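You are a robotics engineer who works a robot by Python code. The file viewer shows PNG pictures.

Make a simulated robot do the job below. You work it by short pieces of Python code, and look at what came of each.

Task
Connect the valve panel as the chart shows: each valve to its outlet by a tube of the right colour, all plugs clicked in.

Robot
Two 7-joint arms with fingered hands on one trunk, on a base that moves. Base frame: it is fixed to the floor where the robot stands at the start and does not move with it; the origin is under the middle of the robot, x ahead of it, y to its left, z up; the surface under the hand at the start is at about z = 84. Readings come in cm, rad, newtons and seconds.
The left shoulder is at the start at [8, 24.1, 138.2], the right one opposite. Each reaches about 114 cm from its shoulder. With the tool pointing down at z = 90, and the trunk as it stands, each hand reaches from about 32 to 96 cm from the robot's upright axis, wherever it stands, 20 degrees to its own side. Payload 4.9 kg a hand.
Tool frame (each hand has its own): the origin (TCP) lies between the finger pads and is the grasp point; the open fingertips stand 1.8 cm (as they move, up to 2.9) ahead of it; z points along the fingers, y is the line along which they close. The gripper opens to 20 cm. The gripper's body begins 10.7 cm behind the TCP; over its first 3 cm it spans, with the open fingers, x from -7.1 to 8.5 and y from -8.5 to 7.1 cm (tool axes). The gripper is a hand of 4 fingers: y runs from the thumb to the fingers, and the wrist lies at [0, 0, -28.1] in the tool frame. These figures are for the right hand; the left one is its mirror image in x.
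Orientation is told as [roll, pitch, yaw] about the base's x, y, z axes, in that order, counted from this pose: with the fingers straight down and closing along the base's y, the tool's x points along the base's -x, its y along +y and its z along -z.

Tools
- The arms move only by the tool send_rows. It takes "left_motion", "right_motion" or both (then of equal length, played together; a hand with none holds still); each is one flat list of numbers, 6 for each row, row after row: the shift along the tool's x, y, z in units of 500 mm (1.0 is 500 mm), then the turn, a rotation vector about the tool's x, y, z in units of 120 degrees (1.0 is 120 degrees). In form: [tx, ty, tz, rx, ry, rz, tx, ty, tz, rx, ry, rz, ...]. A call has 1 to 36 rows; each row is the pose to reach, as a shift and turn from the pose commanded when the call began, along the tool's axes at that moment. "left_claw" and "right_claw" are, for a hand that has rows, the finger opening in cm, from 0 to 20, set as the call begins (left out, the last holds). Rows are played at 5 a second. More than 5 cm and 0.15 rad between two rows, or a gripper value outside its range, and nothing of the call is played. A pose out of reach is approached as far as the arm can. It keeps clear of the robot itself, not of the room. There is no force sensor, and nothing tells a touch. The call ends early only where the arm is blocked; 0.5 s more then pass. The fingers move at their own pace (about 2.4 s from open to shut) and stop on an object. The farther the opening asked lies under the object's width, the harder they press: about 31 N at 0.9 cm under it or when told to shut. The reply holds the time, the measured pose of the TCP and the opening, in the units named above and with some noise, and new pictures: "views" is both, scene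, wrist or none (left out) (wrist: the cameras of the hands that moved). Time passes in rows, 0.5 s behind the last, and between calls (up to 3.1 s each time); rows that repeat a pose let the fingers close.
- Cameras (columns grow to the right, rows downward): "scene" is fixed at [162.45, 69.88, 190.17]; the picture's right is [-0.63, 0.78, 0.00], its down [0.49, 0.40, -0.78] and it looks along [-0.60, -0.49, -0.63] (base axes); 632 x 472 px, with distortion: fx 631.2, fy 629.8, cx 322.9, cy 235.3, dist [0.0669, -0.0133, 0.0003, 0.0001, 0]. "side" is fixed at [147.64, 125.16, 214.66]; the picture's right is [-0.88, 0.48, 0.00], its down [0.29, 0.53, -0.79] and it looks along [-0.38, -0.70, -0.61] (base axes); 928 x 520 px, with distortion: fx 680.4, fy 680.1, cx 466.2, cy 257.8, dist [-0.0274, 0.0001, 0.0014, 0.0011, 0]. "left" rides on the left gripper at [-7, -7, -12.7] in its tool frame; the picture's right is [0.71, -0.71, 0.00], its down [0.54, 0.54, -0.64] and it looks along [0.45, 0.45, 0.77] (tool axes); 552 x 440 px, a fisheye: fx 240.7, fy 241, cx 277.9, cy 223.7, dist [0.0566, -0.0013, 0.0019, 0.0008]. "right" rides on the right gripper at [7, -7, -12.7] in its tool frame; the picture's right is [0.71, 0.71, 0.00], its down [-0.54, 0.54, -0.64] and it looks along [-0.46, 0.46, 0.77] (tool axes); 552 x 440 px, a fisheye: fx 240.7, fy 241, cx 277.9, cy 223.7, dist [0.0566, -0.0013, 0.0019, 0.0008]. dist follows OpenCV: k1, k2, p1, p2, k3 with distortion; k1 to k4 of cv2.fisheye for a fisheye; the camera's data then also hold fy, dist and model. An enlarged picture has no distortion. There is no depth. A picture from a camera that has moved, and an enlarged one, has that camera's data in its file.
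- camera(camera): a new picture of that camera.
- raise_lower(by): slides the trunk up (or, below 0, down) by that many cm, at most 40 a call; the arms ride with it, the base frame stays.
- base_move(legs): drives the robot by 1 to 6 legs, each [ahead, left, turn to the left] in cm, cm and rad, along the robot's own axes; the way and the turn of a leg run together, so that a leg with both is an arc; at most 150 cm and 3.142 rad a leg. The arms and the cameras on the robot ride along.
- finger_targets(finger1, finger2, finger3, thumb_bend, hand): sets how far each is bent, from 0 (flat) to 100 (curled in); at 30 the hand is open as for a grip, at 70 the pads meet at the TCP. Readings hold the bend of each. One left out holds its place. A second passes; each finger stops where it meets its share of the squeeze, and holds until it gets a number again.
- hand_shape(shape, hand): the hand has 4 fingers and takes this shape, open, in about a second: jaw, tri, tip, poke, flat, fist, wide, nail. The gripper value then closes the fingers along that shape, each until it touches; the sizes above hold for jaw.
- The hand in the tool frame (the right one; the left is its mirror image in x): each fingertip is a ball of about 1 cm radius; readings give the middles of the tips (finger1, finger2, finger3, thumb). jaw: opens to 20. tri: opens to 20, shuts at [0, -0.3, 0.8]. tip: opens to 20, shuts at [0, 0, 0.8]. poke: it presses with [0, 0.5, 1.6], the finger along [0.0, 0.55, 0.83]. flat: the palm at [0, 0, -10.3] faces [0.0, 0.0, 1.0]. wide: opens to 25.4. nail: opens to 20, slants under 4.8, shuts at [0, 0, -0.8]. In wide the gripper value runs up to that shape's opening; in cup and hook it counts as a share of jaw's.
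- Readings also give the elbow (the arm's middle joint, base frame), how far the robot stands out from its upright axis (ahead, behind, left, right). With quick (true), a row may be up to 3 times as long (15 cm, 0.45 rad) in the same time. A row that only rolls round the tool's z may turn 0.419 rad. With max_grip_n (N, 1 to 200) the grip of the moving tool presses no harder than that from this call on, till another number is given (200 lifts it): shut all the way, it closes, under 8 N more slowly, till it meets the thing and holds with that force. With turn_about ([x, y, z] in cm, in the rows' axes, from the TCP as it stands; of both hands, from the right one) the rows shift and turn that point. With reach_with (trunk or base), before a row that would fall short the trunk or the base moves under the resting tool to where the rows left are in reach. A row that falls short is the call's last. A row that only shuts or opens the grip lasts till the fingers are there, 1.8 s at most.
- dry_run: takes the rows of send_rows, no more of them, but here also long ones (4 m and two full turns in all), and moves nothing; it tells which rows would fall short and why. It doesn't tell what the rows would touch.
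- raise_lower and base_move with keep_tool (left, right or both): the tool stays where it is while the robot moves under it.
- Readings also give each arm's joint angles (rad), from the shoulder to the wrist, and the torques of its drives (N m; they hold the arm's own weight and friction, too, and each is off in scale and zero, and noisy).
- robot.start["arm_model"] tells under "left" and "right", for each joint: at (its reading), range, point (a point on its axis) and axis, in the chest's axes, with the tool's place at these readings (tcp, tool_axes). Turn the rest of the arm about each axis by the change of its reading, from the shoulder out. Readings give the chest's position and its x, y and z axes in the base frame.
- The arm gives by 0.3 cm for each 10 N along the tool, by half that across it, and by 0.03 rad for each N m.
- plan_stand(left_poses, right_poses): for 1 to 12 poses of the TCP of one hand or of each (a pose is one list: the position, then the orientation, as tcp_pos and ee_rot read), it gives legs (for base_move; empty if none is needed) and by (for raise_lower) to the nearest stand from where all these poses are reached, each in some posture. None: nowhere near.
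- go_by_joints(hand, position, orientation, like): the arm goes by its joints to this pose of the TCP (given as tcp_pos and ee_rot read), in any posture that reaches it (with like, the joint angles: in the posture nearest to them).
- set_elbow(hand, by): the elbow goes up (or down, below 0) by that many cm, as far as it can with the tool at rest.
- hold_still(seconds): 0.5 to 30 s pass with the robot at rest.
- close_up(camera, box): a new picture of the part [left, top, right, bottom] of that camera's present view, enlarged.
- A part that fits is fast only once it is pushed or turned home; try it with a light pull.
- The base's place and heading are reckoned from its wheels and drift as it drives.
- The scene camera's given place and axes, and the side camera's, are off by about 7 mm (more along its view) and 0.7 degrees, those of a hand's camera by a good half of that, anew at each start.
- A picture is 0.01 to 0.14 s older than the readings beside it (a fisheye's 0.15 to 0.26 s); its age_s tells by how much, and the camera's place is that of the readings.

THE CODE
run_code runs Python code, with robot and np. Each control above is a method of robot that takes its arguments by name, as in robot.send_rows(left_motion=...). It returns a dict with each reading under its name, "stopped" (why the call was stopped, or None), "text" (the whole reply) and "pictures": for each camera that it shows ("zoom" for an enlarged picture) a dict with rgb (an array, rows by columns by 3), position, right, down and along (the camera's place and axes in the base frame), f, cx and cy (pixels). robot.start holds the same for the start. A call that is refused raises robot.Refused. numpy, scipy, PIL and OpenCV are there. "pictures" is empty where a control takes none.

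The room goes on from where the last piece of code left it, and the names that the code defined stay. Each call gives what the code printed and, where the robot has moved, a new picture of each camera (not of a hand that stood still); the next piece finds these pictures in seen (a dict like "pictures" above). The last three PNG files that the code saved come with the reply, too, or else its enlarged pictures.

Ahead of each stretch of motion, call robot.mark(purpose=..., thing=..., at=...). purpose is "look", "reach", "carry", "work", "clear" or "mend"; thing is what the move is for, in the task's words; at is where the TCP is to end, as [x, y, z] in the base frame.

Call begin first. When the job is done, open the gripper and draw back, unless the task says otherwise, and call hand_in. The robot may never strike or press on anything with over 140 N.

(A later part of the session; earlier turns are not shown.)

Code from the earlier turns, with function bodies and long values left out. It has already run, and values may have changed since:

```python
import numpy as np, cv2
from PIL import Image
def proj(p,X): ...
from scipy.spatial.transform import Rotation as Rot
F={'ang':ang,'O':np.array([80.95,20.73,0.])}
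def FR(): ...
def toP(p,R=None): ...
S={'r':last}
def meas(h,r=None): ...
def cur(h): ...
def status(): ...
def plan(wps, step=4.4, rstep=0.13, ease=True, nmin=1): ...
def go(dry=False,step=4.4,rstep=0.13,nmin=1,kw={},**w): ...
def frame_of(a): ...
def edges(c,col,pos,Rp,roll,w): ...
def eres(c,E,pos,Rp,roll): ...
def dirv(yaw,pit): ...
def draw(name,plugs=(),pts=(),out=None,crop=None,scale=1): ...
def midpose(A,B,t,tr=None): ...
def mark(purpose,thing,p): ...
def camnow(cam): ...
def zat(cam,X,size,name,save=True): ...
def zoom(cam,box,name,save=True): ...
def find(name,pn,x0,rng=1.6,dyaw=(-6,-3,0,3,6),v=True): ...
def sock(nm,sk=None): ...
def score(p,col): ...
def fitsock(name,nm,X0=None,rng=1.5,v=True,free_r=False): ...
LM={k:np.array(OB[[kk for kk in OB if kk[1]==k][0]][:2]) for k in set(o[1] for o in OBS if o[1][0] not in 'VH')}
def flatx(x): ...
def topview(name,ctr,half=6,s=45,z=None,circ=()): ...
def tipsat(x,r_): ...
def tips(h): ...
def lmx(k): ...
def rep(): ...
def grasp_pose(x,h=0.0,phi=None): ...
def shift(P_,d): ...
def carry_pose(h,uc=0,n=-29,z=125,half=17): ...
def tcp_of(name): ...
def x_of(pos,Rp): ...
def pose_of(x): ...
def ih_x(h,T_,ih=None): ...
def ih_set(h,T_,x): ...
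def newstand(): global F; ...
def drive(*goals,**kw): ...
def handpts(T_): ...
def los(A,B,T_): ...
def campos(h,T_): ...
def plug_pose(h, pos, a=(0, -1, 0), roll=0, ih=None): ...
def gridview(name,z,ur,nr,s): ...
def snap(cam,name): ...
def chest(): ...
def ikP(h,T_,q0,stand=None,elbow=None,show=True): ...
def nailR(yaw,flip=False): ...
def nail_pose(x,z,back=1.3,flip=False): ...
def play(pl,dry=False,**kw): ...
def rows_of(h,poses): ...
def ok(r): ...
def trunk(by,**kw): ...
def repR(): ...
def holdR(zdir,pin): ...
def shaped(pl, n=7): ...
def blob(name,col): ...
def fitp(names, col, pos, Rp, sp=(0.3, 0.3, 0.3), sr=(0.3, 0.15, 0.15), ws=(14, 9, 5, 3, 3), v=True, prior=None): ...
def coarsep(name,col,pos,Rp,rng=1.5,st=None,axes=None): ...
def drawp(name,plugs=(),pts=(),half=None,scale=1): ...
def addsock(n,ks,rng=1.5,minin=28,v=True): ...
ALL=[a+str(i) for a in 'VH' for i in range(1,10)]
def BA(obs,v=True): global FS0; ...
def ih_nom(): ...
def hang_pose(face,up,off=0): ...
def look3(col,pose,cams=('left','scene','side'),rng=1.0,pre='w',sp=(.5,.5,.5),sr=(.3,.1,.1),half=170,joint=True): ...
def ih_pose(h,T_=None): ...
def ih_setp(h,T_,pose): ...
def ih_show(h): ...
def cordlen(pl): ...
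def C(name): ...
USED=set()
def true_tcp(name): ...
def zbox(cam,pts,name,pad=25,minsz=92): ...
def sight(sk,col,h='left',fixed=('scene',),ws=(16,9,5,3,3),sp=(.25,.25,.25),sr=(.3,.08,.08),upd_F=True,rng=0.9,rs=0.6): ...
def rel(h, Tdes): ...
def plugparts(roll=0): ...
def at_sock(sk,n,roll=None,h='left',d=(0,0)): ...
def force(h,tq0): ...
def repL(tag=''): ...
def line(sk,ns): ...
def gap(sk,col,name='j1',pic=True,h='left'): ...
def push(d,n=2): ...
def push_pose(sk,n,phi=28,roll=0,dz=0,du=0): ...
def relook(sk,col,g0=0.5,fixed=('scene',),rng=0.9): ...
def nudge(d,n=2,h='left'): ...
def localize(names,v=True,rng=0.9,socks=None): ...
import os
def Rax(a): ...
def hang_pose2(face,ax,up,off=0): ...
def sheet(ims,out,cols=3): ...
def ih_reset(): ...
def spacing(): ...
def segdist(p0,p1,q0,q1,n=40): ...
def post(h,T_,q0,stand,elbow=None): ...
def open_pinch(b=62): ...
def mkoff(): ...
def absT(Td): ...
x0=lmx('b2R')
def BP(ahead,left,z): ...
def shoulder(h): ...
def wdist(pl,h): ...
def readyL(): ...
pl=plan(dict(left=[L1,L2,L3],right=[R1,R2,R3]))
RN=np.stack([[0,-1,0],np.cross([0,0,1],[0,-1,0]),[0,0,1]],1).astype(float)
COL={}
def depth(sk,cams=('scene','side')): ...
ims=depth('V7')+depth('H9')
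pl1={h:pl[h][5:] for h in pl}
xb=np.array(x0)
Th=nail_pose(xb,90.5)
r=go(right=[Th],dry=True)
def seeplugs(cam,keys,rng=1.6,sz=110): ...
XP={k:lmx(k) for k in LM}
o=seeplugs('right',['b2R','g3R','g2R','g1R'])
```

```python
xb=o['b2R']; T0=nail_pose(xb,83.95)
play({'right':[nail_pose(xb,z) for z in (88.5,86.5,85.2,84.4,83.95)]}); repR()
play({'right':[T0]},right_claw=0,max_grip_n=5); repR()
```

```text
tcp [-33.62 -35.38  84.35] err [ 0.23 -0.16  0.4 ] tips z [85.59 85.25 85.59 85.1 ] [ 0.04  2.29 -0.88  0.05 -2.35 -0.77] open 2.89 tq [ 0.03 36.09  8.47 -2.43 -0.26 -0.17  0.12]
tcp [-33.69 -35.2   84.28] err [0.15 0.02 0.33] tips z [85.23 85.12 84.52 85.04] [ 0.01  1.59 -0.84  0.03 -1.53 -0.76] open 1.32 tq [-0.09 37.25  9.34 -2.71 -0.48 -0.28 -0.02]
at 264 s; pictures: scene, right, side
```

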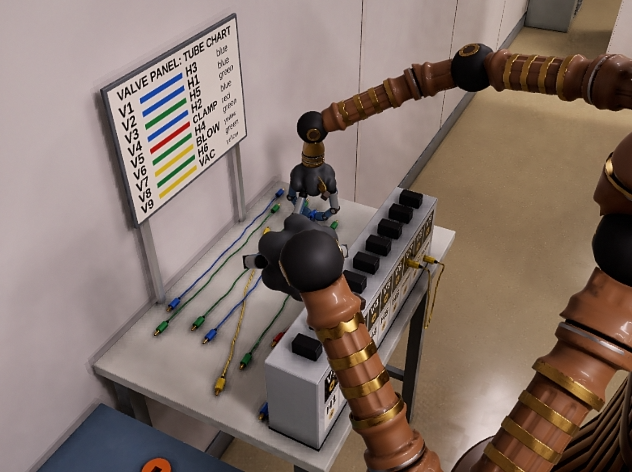

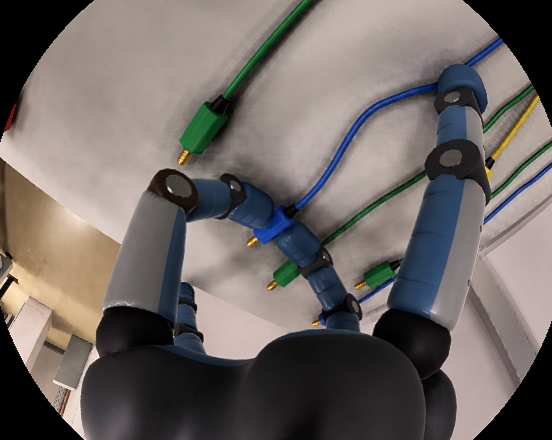

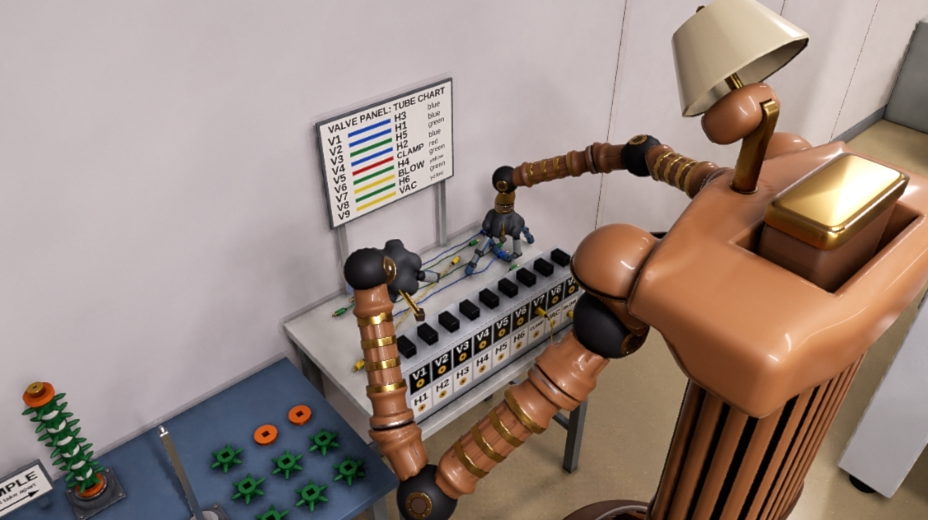

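```python
zat('right',xb[:3],130,'s1',0); zat('side',xb[:3],90,'s2',0); sheet([C('s1')['rgb'],C('s2')['rgb']],'a',2); repR()
print(XP['b2L'])
```

```text
tcp [-33.69 -35.2   84.28] err [0.15 0.02 0.33] tips z [85.23 85.12 84.52 85.04] [ 0.01  1.59 -0.84  0.03 -1.53 -0.76] open 1.32 tq [-0.09 37.25  9.34 -2.71 -0.48 -0.28 -0.02]
[ 18.26 -35.01  84.61   0.01   0.     0.  ]
at 264 s; pictures: a.png
```

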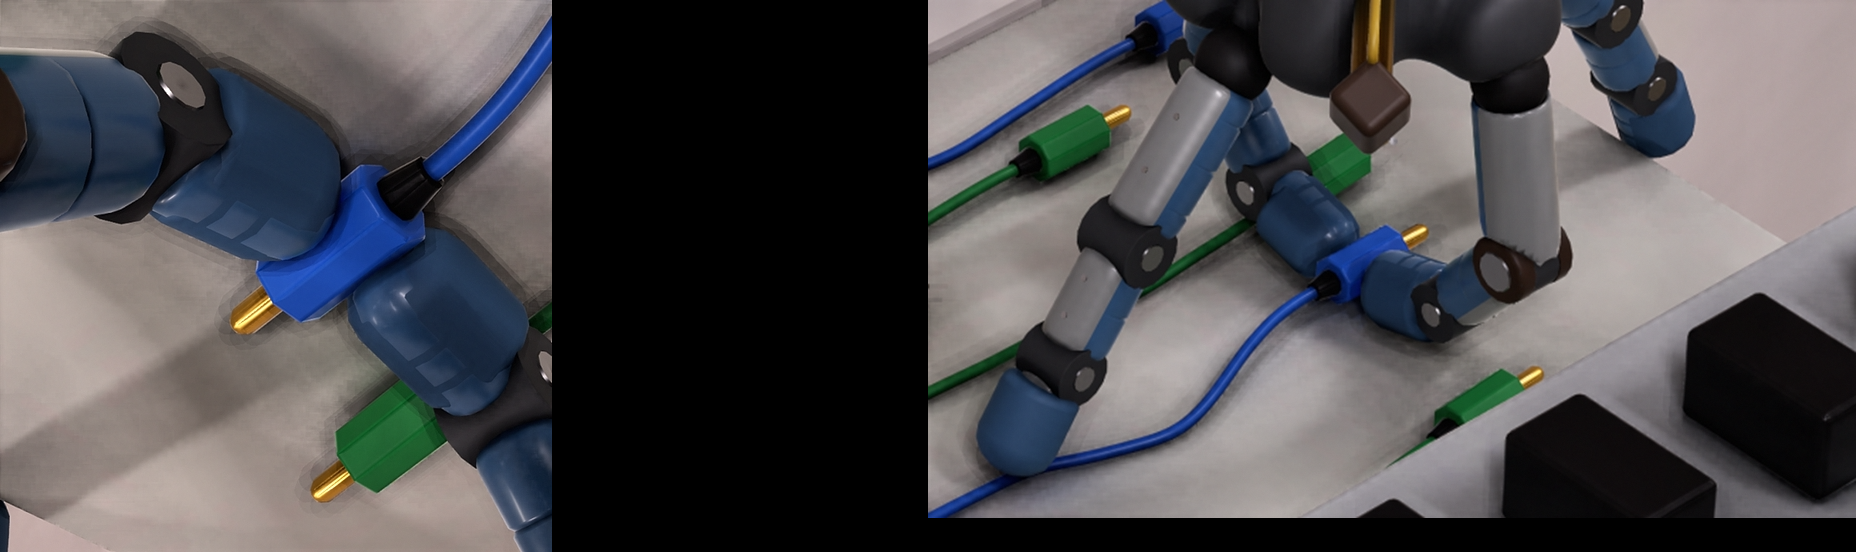

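```python
mark('carry','blue tube',[19,12,148])
T0=cur('right'); play({'right':[shift(T0,[0.05*i*i*0.3,0,0.8*i]) for i in range(1,7)]}); repR()
```

```text
tcp [-33.33 -35.3   88.85] err [-0.03 -0.08  0.1 ] tips z [89.08 89.72 89.05 89.6 ] [ 0.03  1.64 -0.86  0.03 -1.53 -0.76] open 1.21 tq [-1.94 38.75 11.81 -2.58 -0.01 -0.03  0.  ]
at 266 s; pictures: scene, right, side
```

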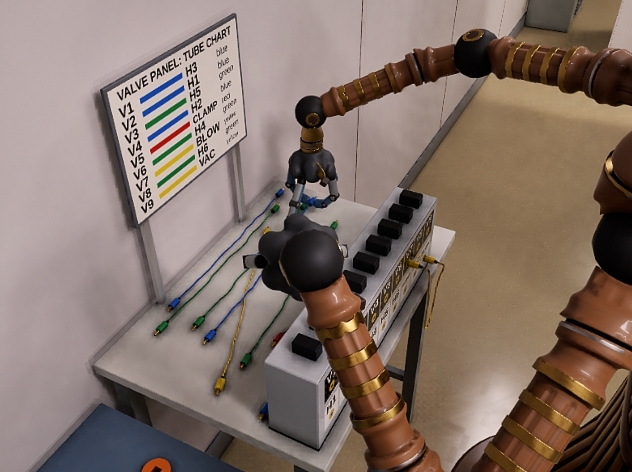

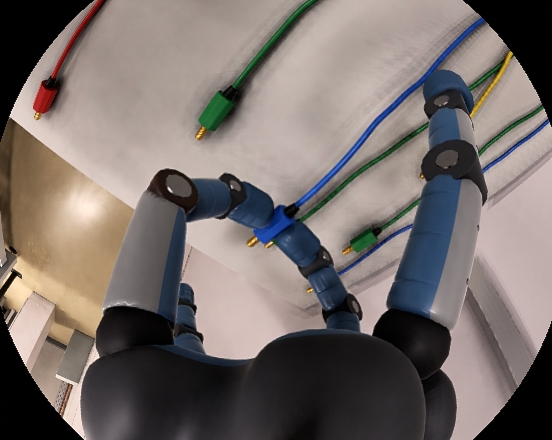

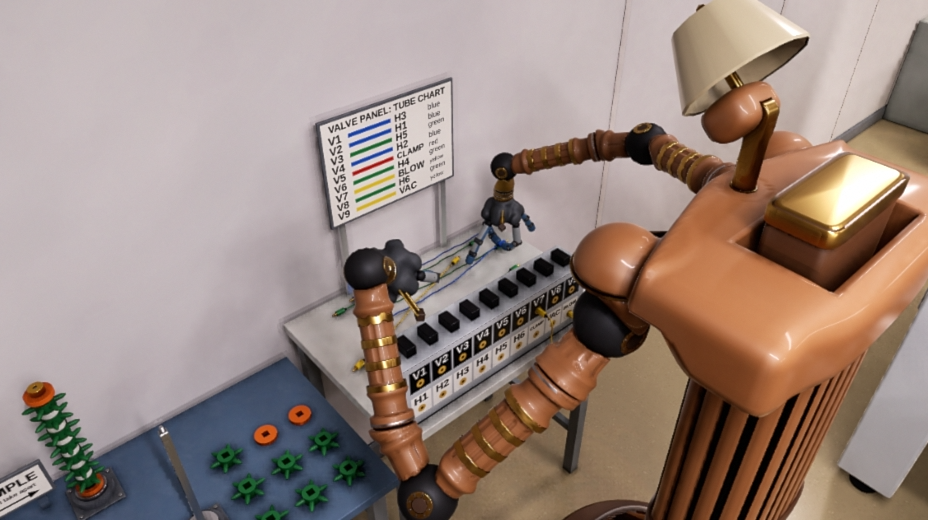

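```python
pR=meas('right'); pR=toP(*pR)
zat('right',pR[0],130,'s1',0); zat('side',pR[0],70,'s2',0); zat('scene',pR[0],70,'s3',0); zat('left',pR[0],92,'s4',0)
def inhandR(col,pin=-1):
    p,R=toP(*meas('right')); a=R[:,0]*pin; R0_=np.stack([a,np.cross(-R[:,2],a),-R[:,2]],1); f0=p+a*1.3-R[:,2]*0.5
    zat('right',p-R[:,2]*0.5,100,'s1',0); f_=fitp(['s1'],col,f0,R0_,sp=(.4,.05,.3),sr=(.4,.15,.15),v=False)
    ctr=f_[0]-f_[1][:,0]*1.3; print('plug centre in tool',R.T@(ctr-p),'axis',R.T@f_[1][:,0],'open',S['r']['right_opening'],'tips',np.array(S['r']['right_fingertips'])[[1,3]].ravel()); return drawp('s1',[f_])
im=inhandR('b')
sheet([im,C('s2')['rgb'],C('s3')['rgb'],C('s4')['rgb']],'a',2)
```

```text
plug centre in tool [-0.05  0.05 -0.58] axis [-1.    0.   -0.02] open 1.21 tips [ 0.03  1.64 -0.86  0.03 -1.53 -0.76]
at 266 s; pictures: a.png
```

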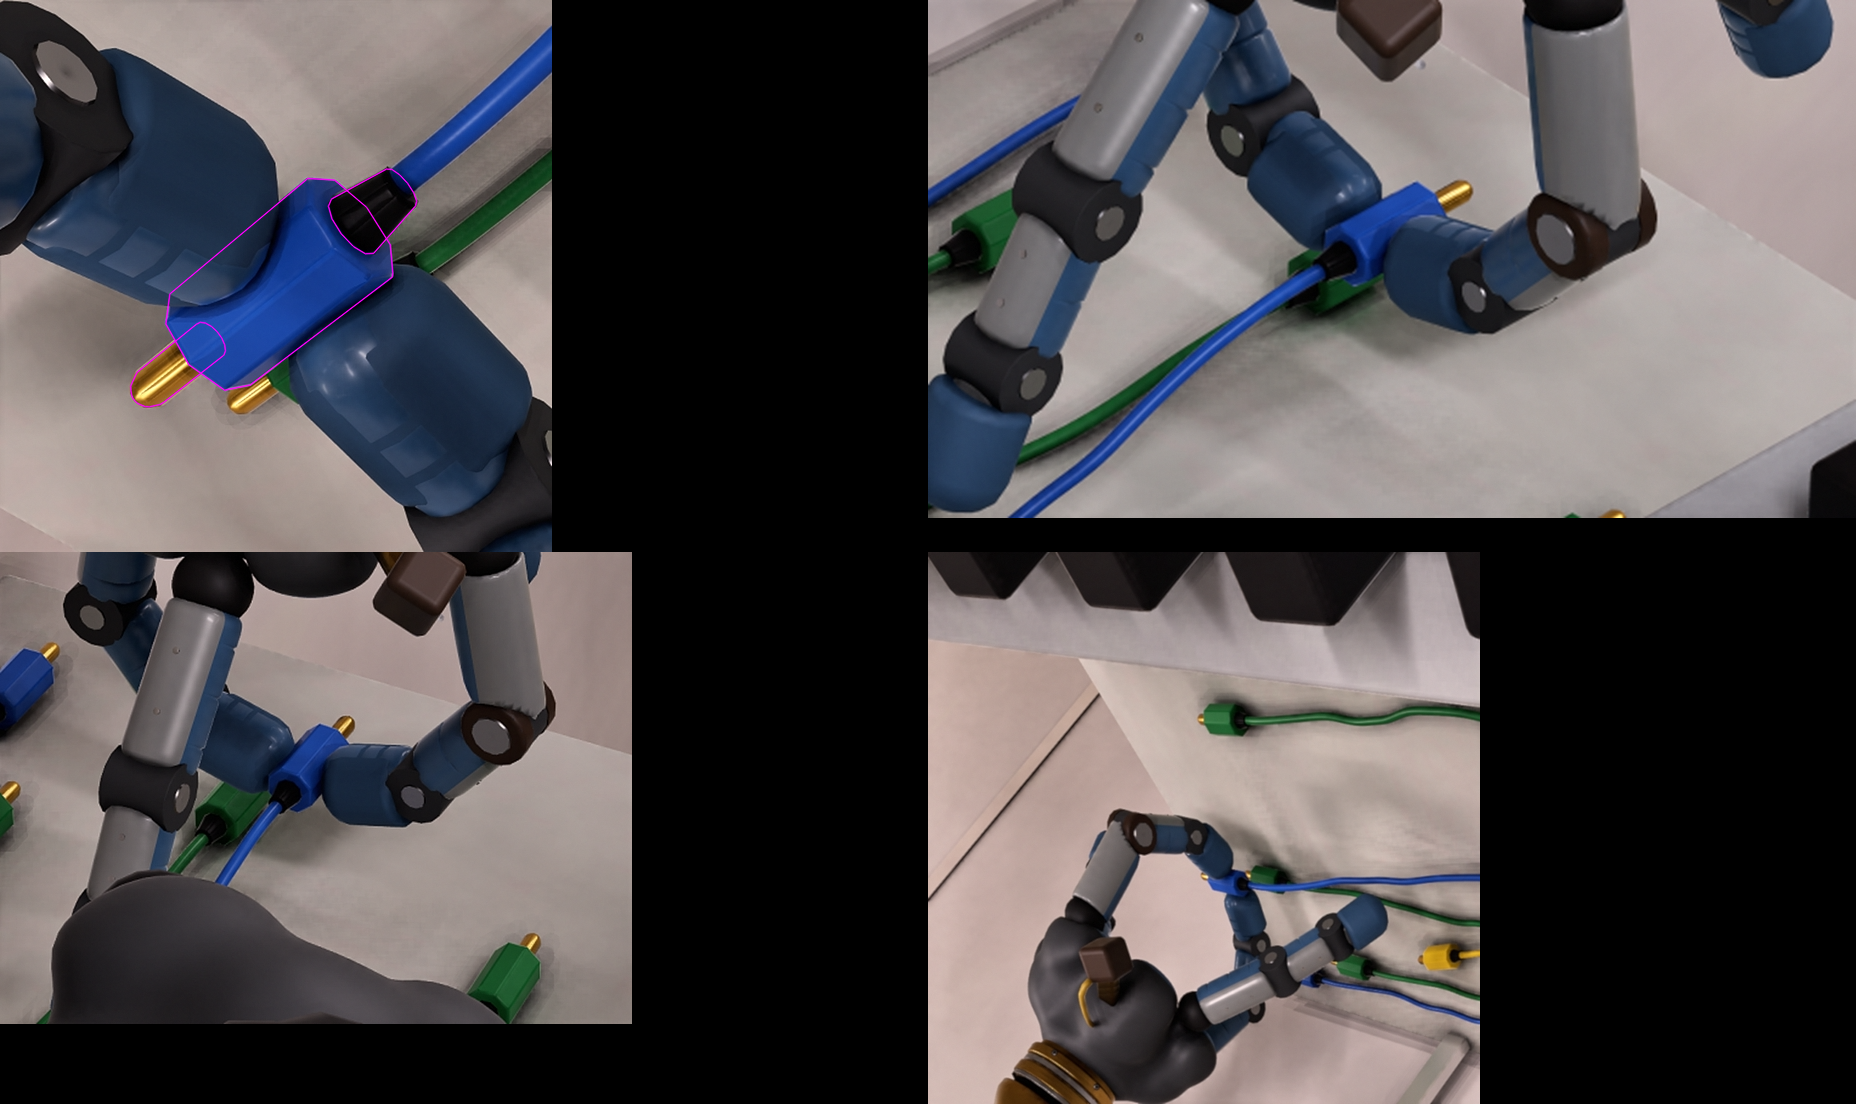

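```python
T0=cur('right')
A1=(np.array([-28,-36,104.]),holdR([0.05,-0.25,-1],[-1,0,0])); A2=(np.array([-13,-38,121.]),holdR([0.2,-0.7,-0.7],[-1,-0.2,0]))
pl=plan({'right':[A1,A2]}); tail=np.array([14.9,-35,84.6])
print([round(float(np.linalg.norm(p+2.1*R[:,0]-tail)),1) for p,R in pl['right']])
r=play(pl,dry=True)
if ok(r):
    play(pl); repR()
    if 0.9<S['r']['right_opening']<1.7: drive([15,66,np.radians(-90)]); status(); repR()
```

```text
[46.1, 45.8, 45.5, 45.3, 45.2, 45.1, 44.9, 44.8, 44.8, 44.8, 44.8]
rows 11 every row is in reach
tcp [-13.01 -37.9  120.93] err [-0.01  0.1  -0.07] tips z [121.66 122.71 120.49 120.36] [ 0.03  1.64 -0.86  0.03 -1.53 -0.76] open 1.11 tq [-1.12 31.74 15.34 -4.35 -1.16  0.62  0.04]
t 271.6 base [14.78 65.48] -89.8 chest z 138.37
left tcp [ 45.34   6.71 120.97] err [0. 0. 0.] [0. 0. 0.] elbow [ 71.22  47.77 108.79] q [ 1.37  0.8  -0.97  2.27  1.5  -1.59 -0.31] bend [57.0, 100.0, 57.0, 92.0]
right tcp [ 11.88 -21.44 120.95] err [0. 0. 0.] [0. 0. 0.] elbow [-29.14  18.44 150.05] q [ 0.57  1.85 -1.77  1.78  1.02 -0.9   1.31] bend [15.0, 73.0, 16.0, 62.0]
tcp [ 11.88 -21.44 120.95] err [0. 0. 0.] tips z [121.64 122.69 120.51 120.39] [ 0.13  1.56 -0.88  0.04 -1.54 -0.8 ] open 1.2 tq [-0.63 31.04 14.77 -4.78 -1.07  0.69 -0.01]
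at 272 s; pictures: scene, right, left, side
```

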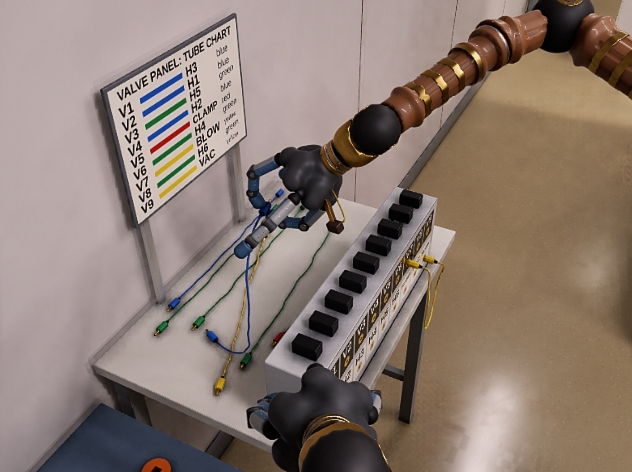

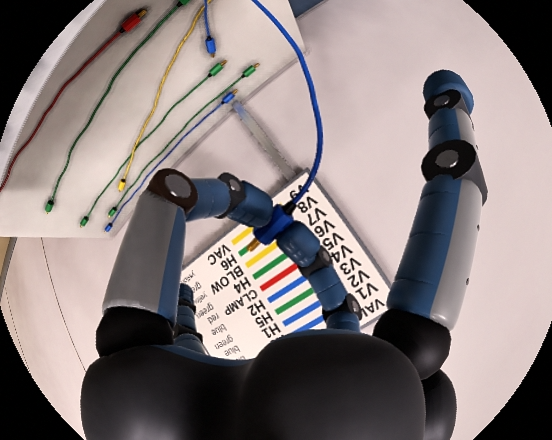

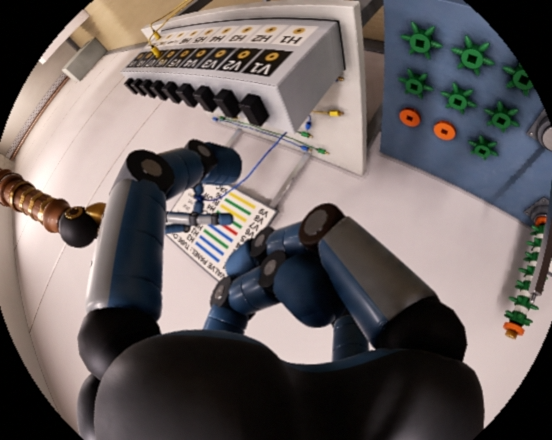

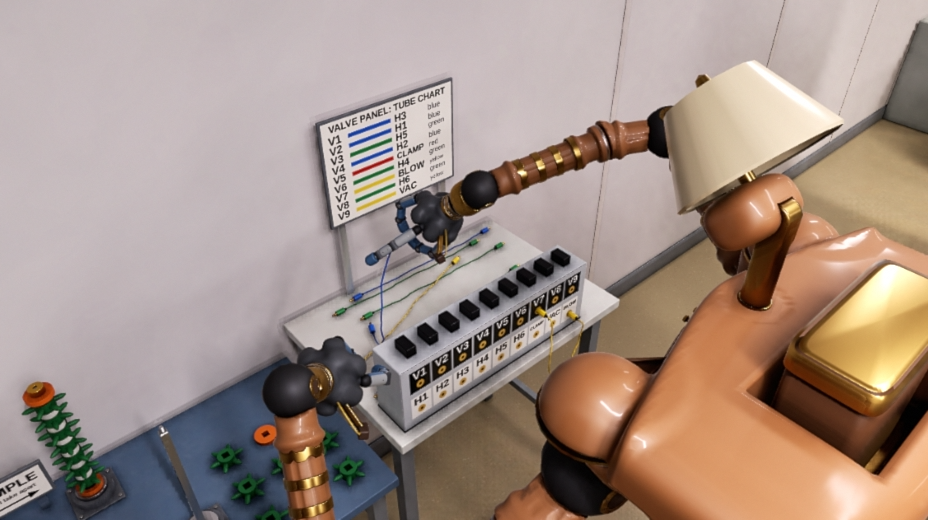

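```python
def hangpt(T_,tail=1): 
    d=T_[1][:,0]*tail; d=np.array([d[0],d[1],0]); d/=np.linalg.norm(d); return T_[0]+5.5*d-[0,0,50.3]
def clearance(ps,tail=1):
    o=[]
    for T_ in ps:
        p=hangpt(T_,tail)-[0,0,1.5]; d=np.array([max(abs(p[0])-30.6,0),max(-11-p[1],p[1]-0,0),max(p[2]-107.5,0)]); o.append(np.linalg.norm(d))
    return np.array(o).round(0)
RH=holdR([0.5,-0.7,-0.5],[-0.81,-0.58,0]); RH1=holdR([0.3,-0.85,-0.35],[-1,-0.35,0])
way=[(np.array([11,-27,140.]),midpose(cur('right'),(np.zeros(3),RH1),0.6)[1]),(np.array([11,-26,163.]),RH1),(np.array([14,-12,168.]),RH1),(np.array([19,7,166.]),RH),(np.array([20,9,149.]),RH)]
pl=shaped(plan({'right':way},ease=False)); print(len(pl['right']),clearance(pl['right']),wdist(pl,'right'),hangpt(pl['right'][-1]))
HG=hangpt(pl['right'][-1]); UPH=np.array([0.8,0.6,0])
plL=plan({'left':[hang_pose(HG,UPH,8)]},step=3.2); n=len(pl['right']); m=len(plL['left'])
pl['left']=[cur('left')]*(n-m)+plL['left']; print(wdist(plL,'left'))
r=play(pl,dry=True)
```

```text
28 [ 9. 10. 10. 11. 12. 13. 13. 14. 14. 14. 13. 12. 10.  9.  8.  8.  8.  8.  7.  7.  8.  9. 11. 12. 12. 12. 12. 12.] [61. 62. 62. 62. 63. 63. 64. 64. 65. 66. 66. 67. 66. 65. 64. 63. 61. 59. 56. 54. 52. 49. 47. 45. 43. 42. 41. 41.] [24.47 12.2  98.7 ]
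[44. 42. 40. 39. 38. 37. 36. 35. 35. 35.]
rows 28 every row is in reach
at 272 s; pictures: scene, side
```

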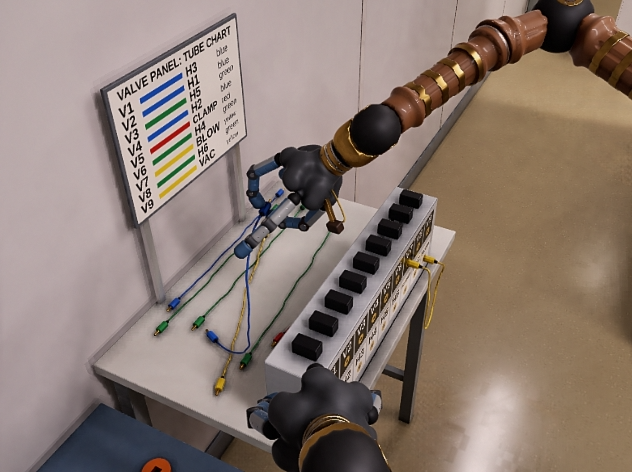

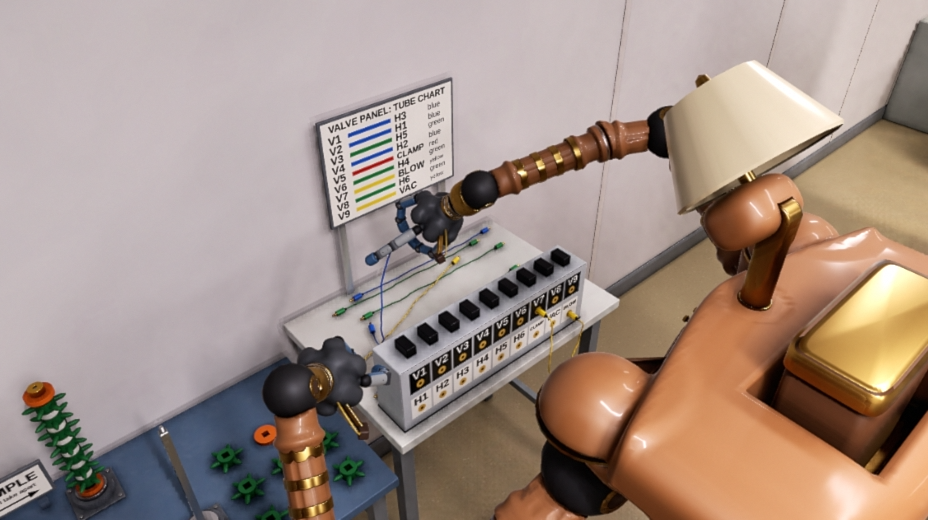

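```python
mark('carry','blue tube',pl['right'][-1][0]); play(pl); status(); repR()
```

```text
t 280.5 base [14.77 65.47] -89.8 chest z 138.35
left tcp [ 30.96  17.24 101.17] err [-0.48 -0.18  0.15] [-0.06 -0.2   0.07] elbow [29.66 58.38 94.34] q [ 1.18 -0.27 -0.73  2.52  0.77 -1.99 -0.96] bend [57.0, 100.0, 57.0, 92.0]
right tcp [ 19.86   9.15 149.03] err [-0.14  0.15  0.03] [-0.29  0.04 -0.2 ] elbow [-32.14  19.96 148.96] q [ 0.62  1.75 -0.91  2.37  1.2  -1.49  1.17] bend [22.0, 75.0, 22.0, 66.0]
tcp [ 19.86   9.15 149.03] err [-0.14  0.15  0.03] tips z [148.73 150.08 148.91 148.81] [-0.05  0.76 -0.79  0.01 -0.71 -0.79] open 0.0 tq [-1.24 23.26 11.36 -7.4  -1.59  0.77  0.08]
at 280 s; pictures: scene, right, left, side
```

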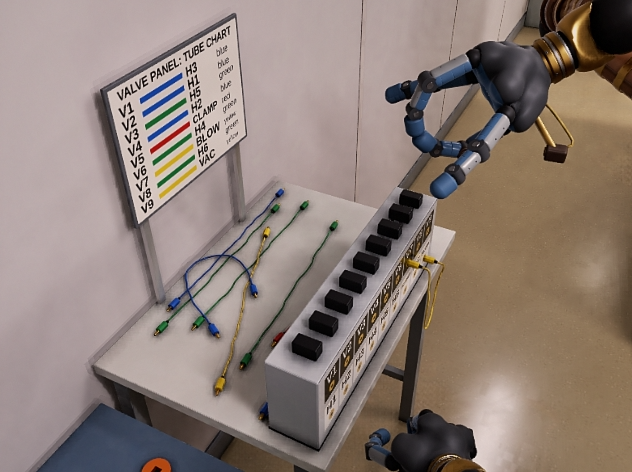

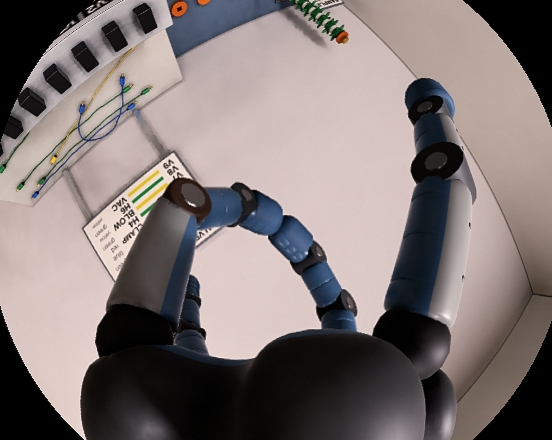

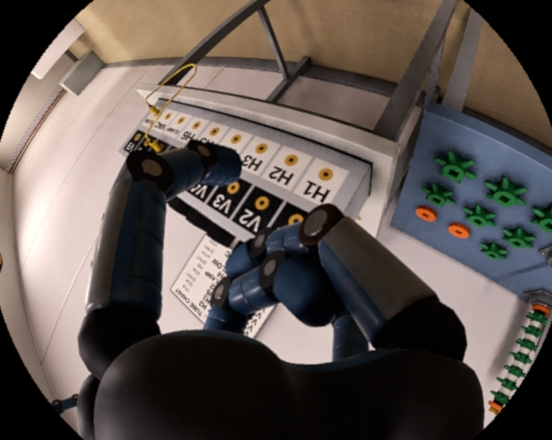

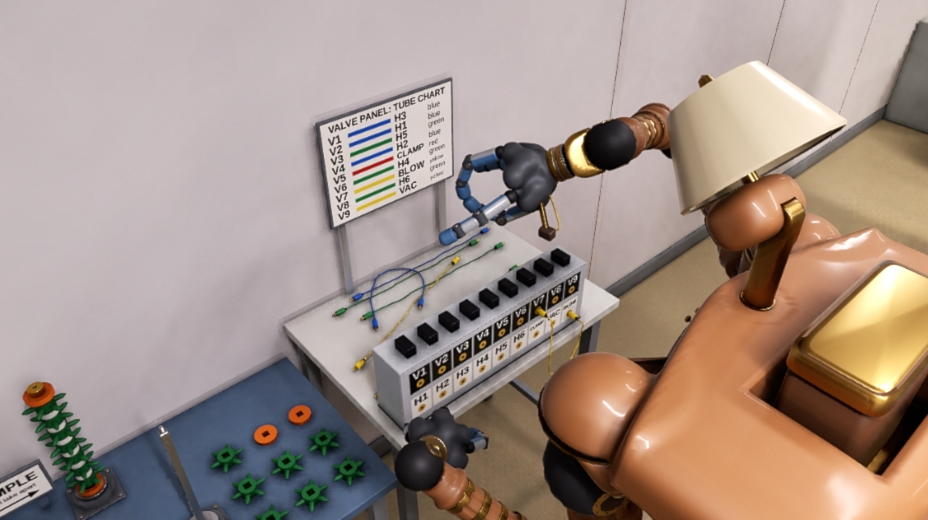

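```python
def refix(h='left',rng=1.6,maxd=22,apply=True):
    cn=camnow(h); p=toP(*meas(h))[0]
    near=[k for k in ALL if k not in USED and np.linalg.norm(sock(k)-p)<maxd+10 and np.linalg.norm(proj(cn,sock(k))[0]-[278,224])<250 and (sock(k)-cn['position'])@cn['along']>3]
    near=sorted(near,key=lambda k:np.linalg.norm(sock(k)-cn['position']))[:8]
    zbox(h,[sock(k) for k in near],'rf'); res=localize(['rf'],rng=rng,socks=near)
    im=drawp('rf',[],[sock(k) for k in near])
    if res is None: return im
    Tt=true_tcp('rf'); d=Tt[0]-toP(*meas(h))[0]; print('true - reckoned',d)
    if apply and len(res[0])>=3: F['O']=F['O']-FR()@np.array([d[0],d[1],0])
    return im
im=refix(); snap('left','s1'); snap('right','s2'); zat('scene',HG,160,'s3',0)
sheet([im,C('s1')['rgb'],C('s2')['rgb'],C('s3')['rgb']],'a',2)
```

```text
left [('V1', 33), ('H1', 60), ('V2', 60), ('H2', 60), ('V3', 48), ('H3', 60)] shift [ 0.05 -0.05 -0.05] rot [-0.02  0.01 -0.01] res 0.2
true - reckoned [ 0.05 -0.13 -0.11]
at 280 s; pictures: a.png
```

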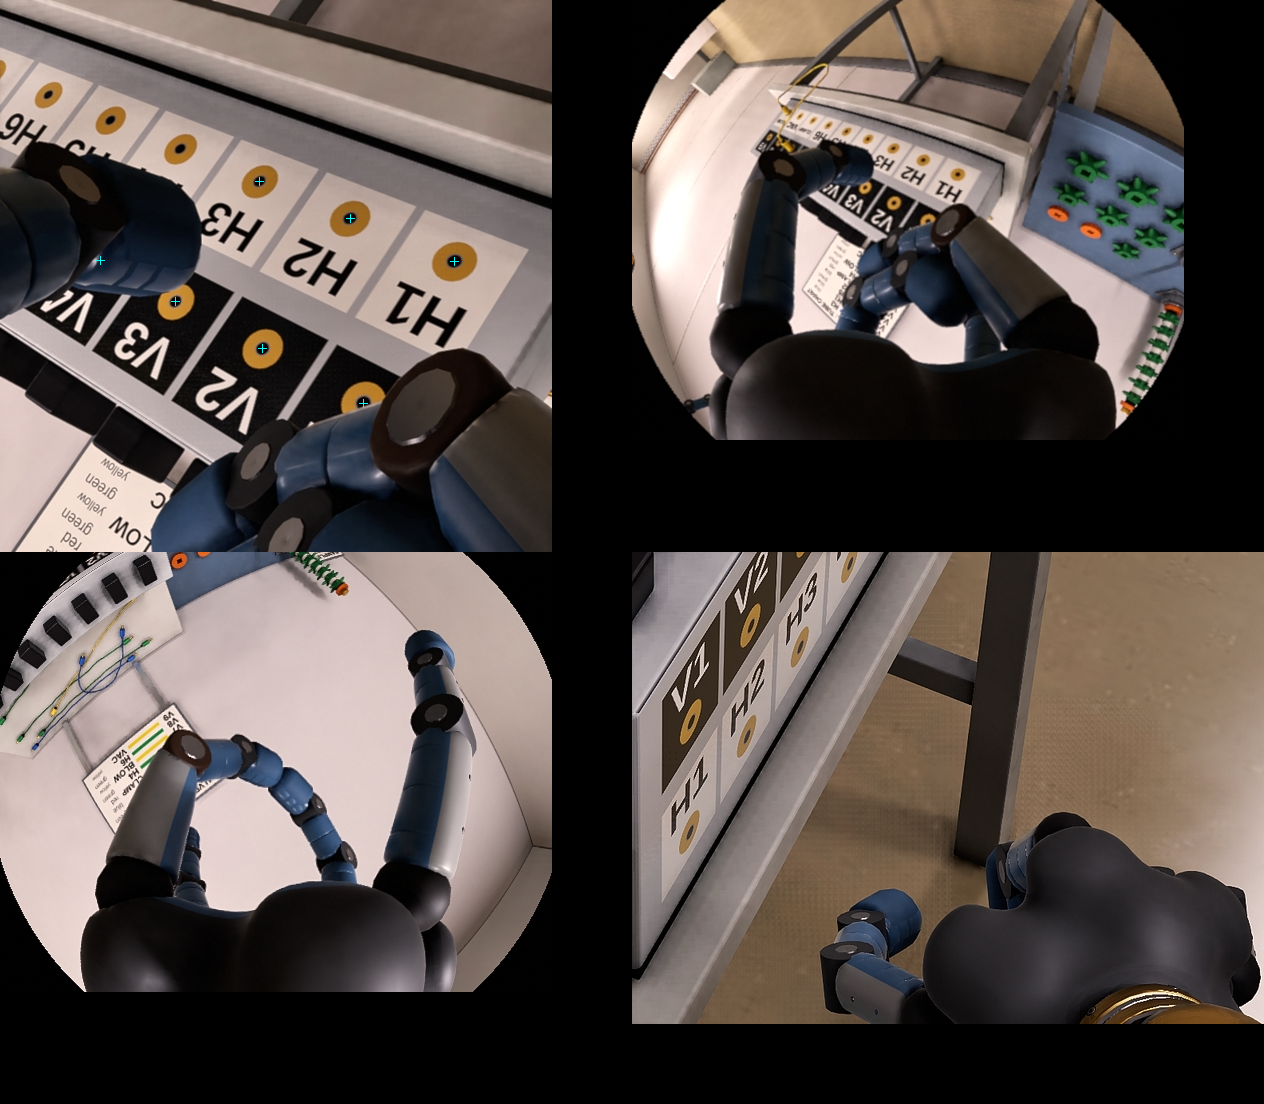

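```python
import glob
fs=sorted(glob.glob('pics/*'),key=os.path.getmtime); print(len(fs),fs[-40:])
zbox('scene',[[-40,-52,84],[30,-52,84],[30,-15,84],[-40,-15,84]],'t1',pad=5); zbox('side',[[-40,-52,84],[30,-52,84],[30,-15,84],[-40,-15,84]],'t2',pad=5)
zat('right',toP(*meas('right'))[0],130,'s1',0); zat('scene',toP(*meas('right'))[0],130,'s2',0)
sheet([C(n)['rgb'] for n in ('t1','t2','s1','s2')],'a',2)
```

```text
1154 ['pics/457_scene.json', 'pics/429_scene.json', 'pics/320_zoom.json', 'pics/240_zoom.json', 'pics/231_zoom.png', 'pics/001_scene.json', 'pics/305_zoom.png', 'pics/447_right.png', 'pics/235_side.json', 'pics/434_side.json', 'pics/394_zoom.png', 'pics/275_zoom.json', 'pics/119_left.json', 'pics/340_scene.json', 'pics/168_right.png', 'pics/068_zoom.json', 'pics/277_left.json', 'pics/060_left.png', 'pics/255_left.json', 'pics/291_right.json', 'pics/404_zoom.json', 'pics/160_side.png', 'pics/443_scene.json', 'pics/377_zoom.json', 'pics/000_right.json', 'pics/000_side.png', 'pics/416_right.json', 'pics/102_side.png', 'pics/125_zoom.json', 'pics/045_side.json', 'pics/432_zoom.png', 'pics/294_zoom.png', 'pics/149_zoom.png', 'pics/045_right.png', 'pics/331_zoom.png', 'pics/346_zoom.json', 'pics/061_left.png', 'pics/031_zoom.png', 'pics/453_scene.json', 'pics/443_side.json']
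at 280 s; pictures: a.png
```

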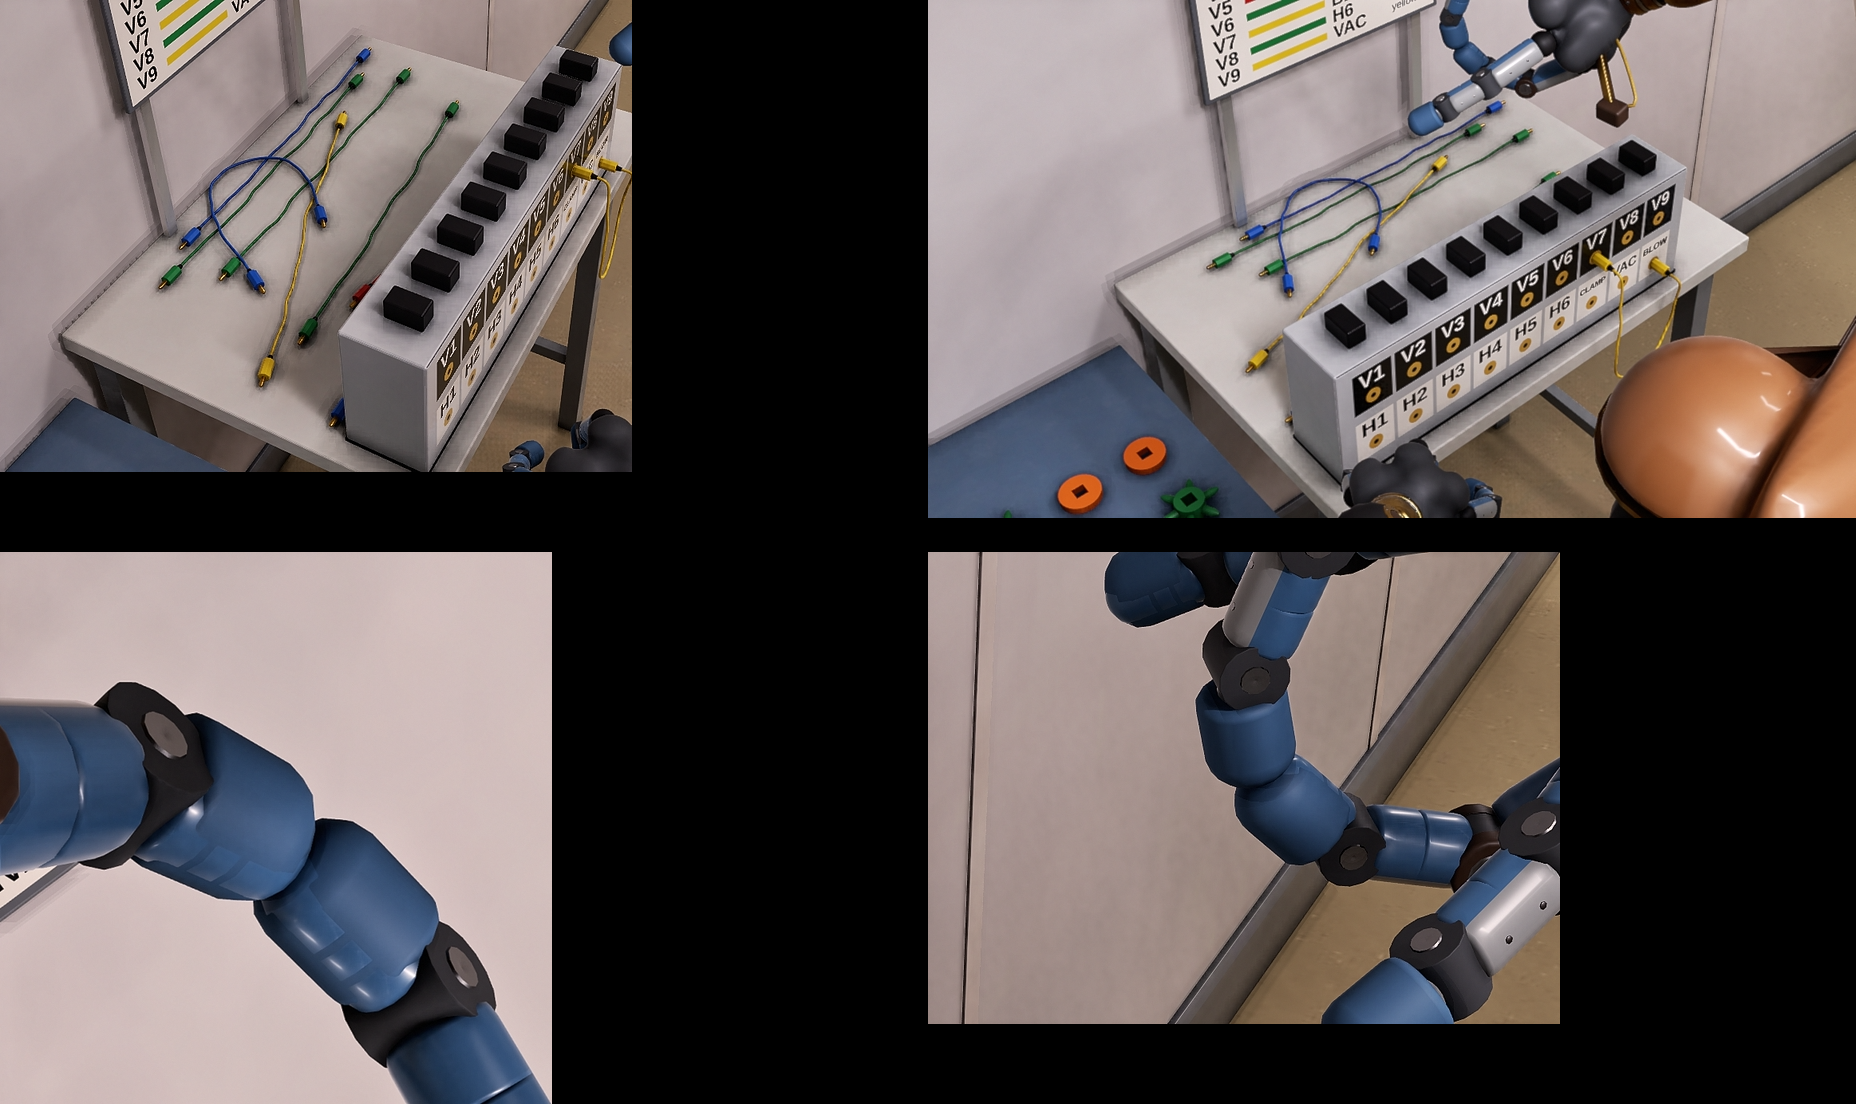

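```python
fs=sorted(glob.glob('pics/*_right.png')); print([f[5:8] for f in fs])
sel=fs[-32:]; ims=[]
for f in sel:
    im=np.array(Image.open(f).convert('RGB'))[175:295,215:335]; im=cv2.resize(im,(236,236),interpolation=cv2.INTER_CUBIC); cv2.putText(im,f[5:8],(4,18),0,0.6,(255,0,255),2); ims.append(im)
sheet(ims,'a',8)
```

```text
['000', '001', '020', '027', '039', '042', '045', '051', '056', '060', '074', '083', '089', '093', '099', '102', '107', '112', '115', '119', '127', '132', '135', '137', '139', '143', '148', '151', '156', '160', '165', '168', '171', '174', '177', '180', '193', '215', '224', '232', '235', '247', '255', '260', '263', '272', '277', '286', '291', '303', '309', '323', '328', '332', '340', '343', '362', '367', '375', '381', '386', '391', '396', '401', '403', '409', '416', '421', '429', '434', '441', '443', '447', '453', '457', '464', '468', '477', '479', '481', '484']
at 280 s; pictures: a.png
```

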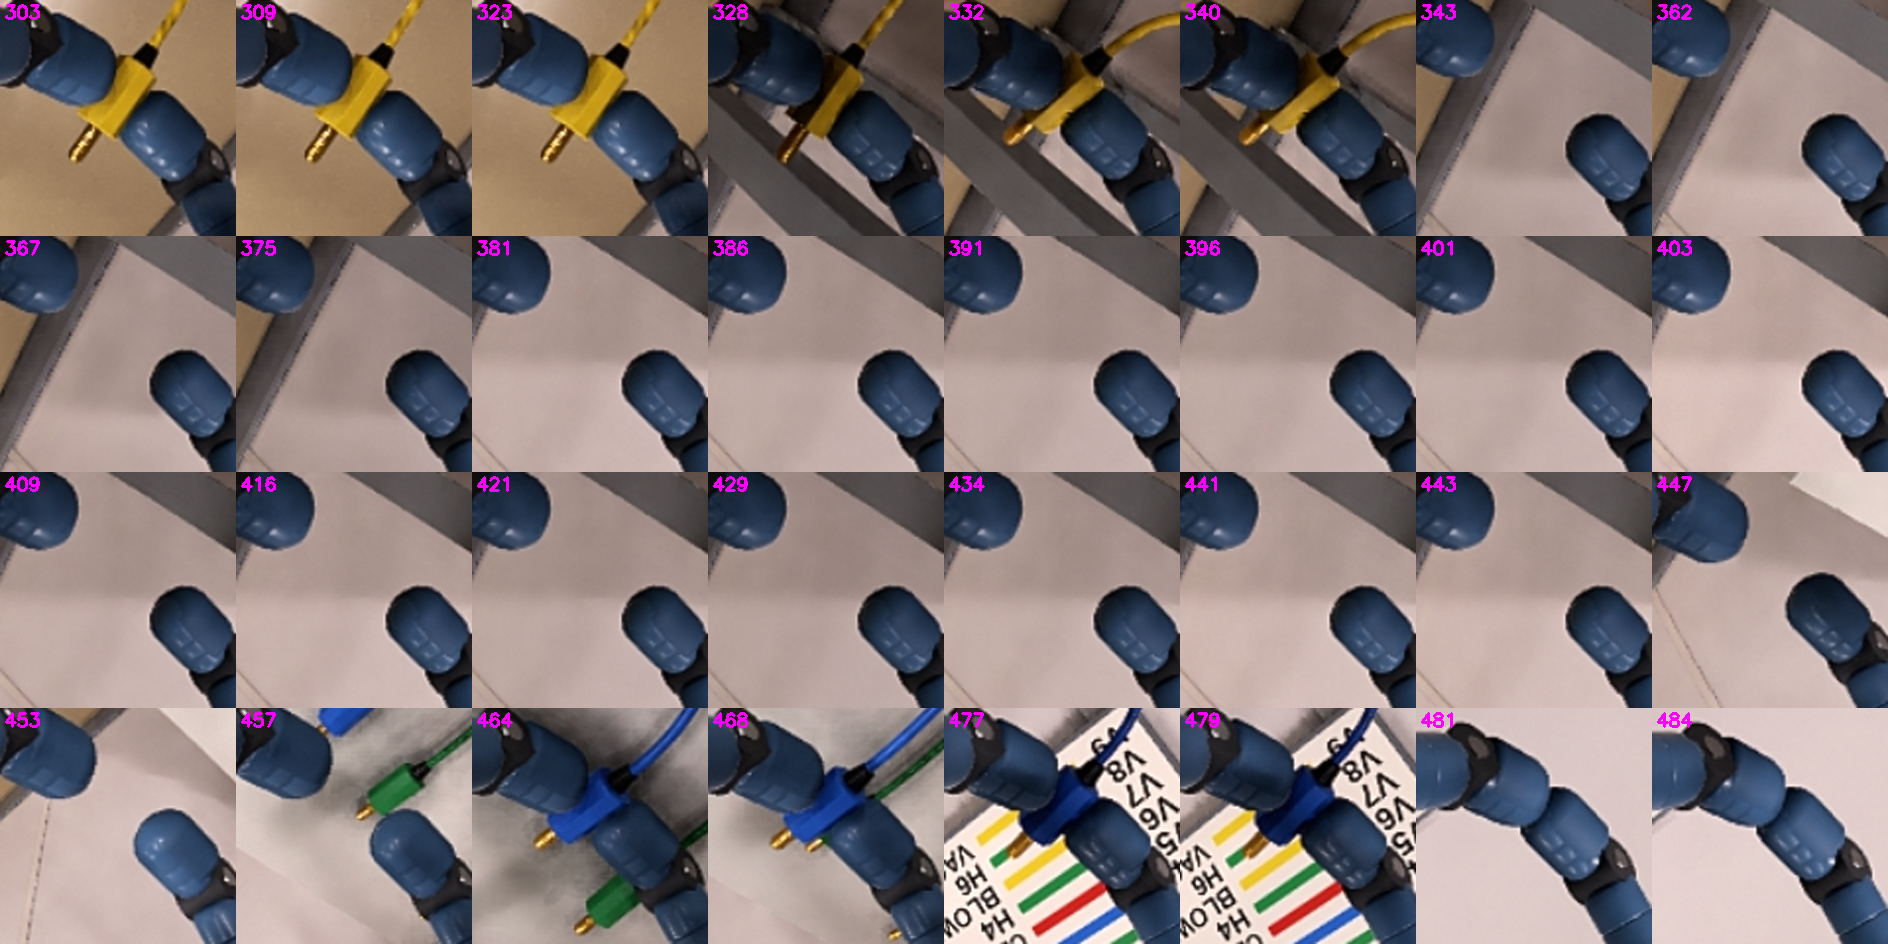

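```python
import json
sel=[f for f in fs if 135<=int(f[5:8])<=303]+[f for f in fs if int(f[5:8]) in (464,468,477)]; ims=[]
for f in sel:
    im=np.array(Image.open(f).convert('RGB'))[185:275,230:320]; im=cv2.resize(im,(236,236),interpolation=cv2.INTER_CUBIC); cv2.putText(im,f[5:8],(4,18),0,0.6,(255,0,255),2)
    cv2.drawMarker(im,(118,118),(0,255,255),cv2.MARKER_CROSS,9,1); ims.append(im)
sheet(ims,'a',8)
print(open('pics/464_right.json').read()[:600])
```

```text
{"position": [59.31, -13.95, 97.15], "right": [0.8423, -0.5389, 0.0103], "down": [-0.4202, -0.6446, 0.6387], "along": [-0.3375, -0.5423, -0.7694], "f": 240.7, "cx": 277.9, "cy": 223.7, "fy": 241.0, "dist": [0.0566, -0.0013, 0.0019, 0.0008], "model": "fisheye", "age_s": 0.204}
at 280 s; pictures: a.png
```

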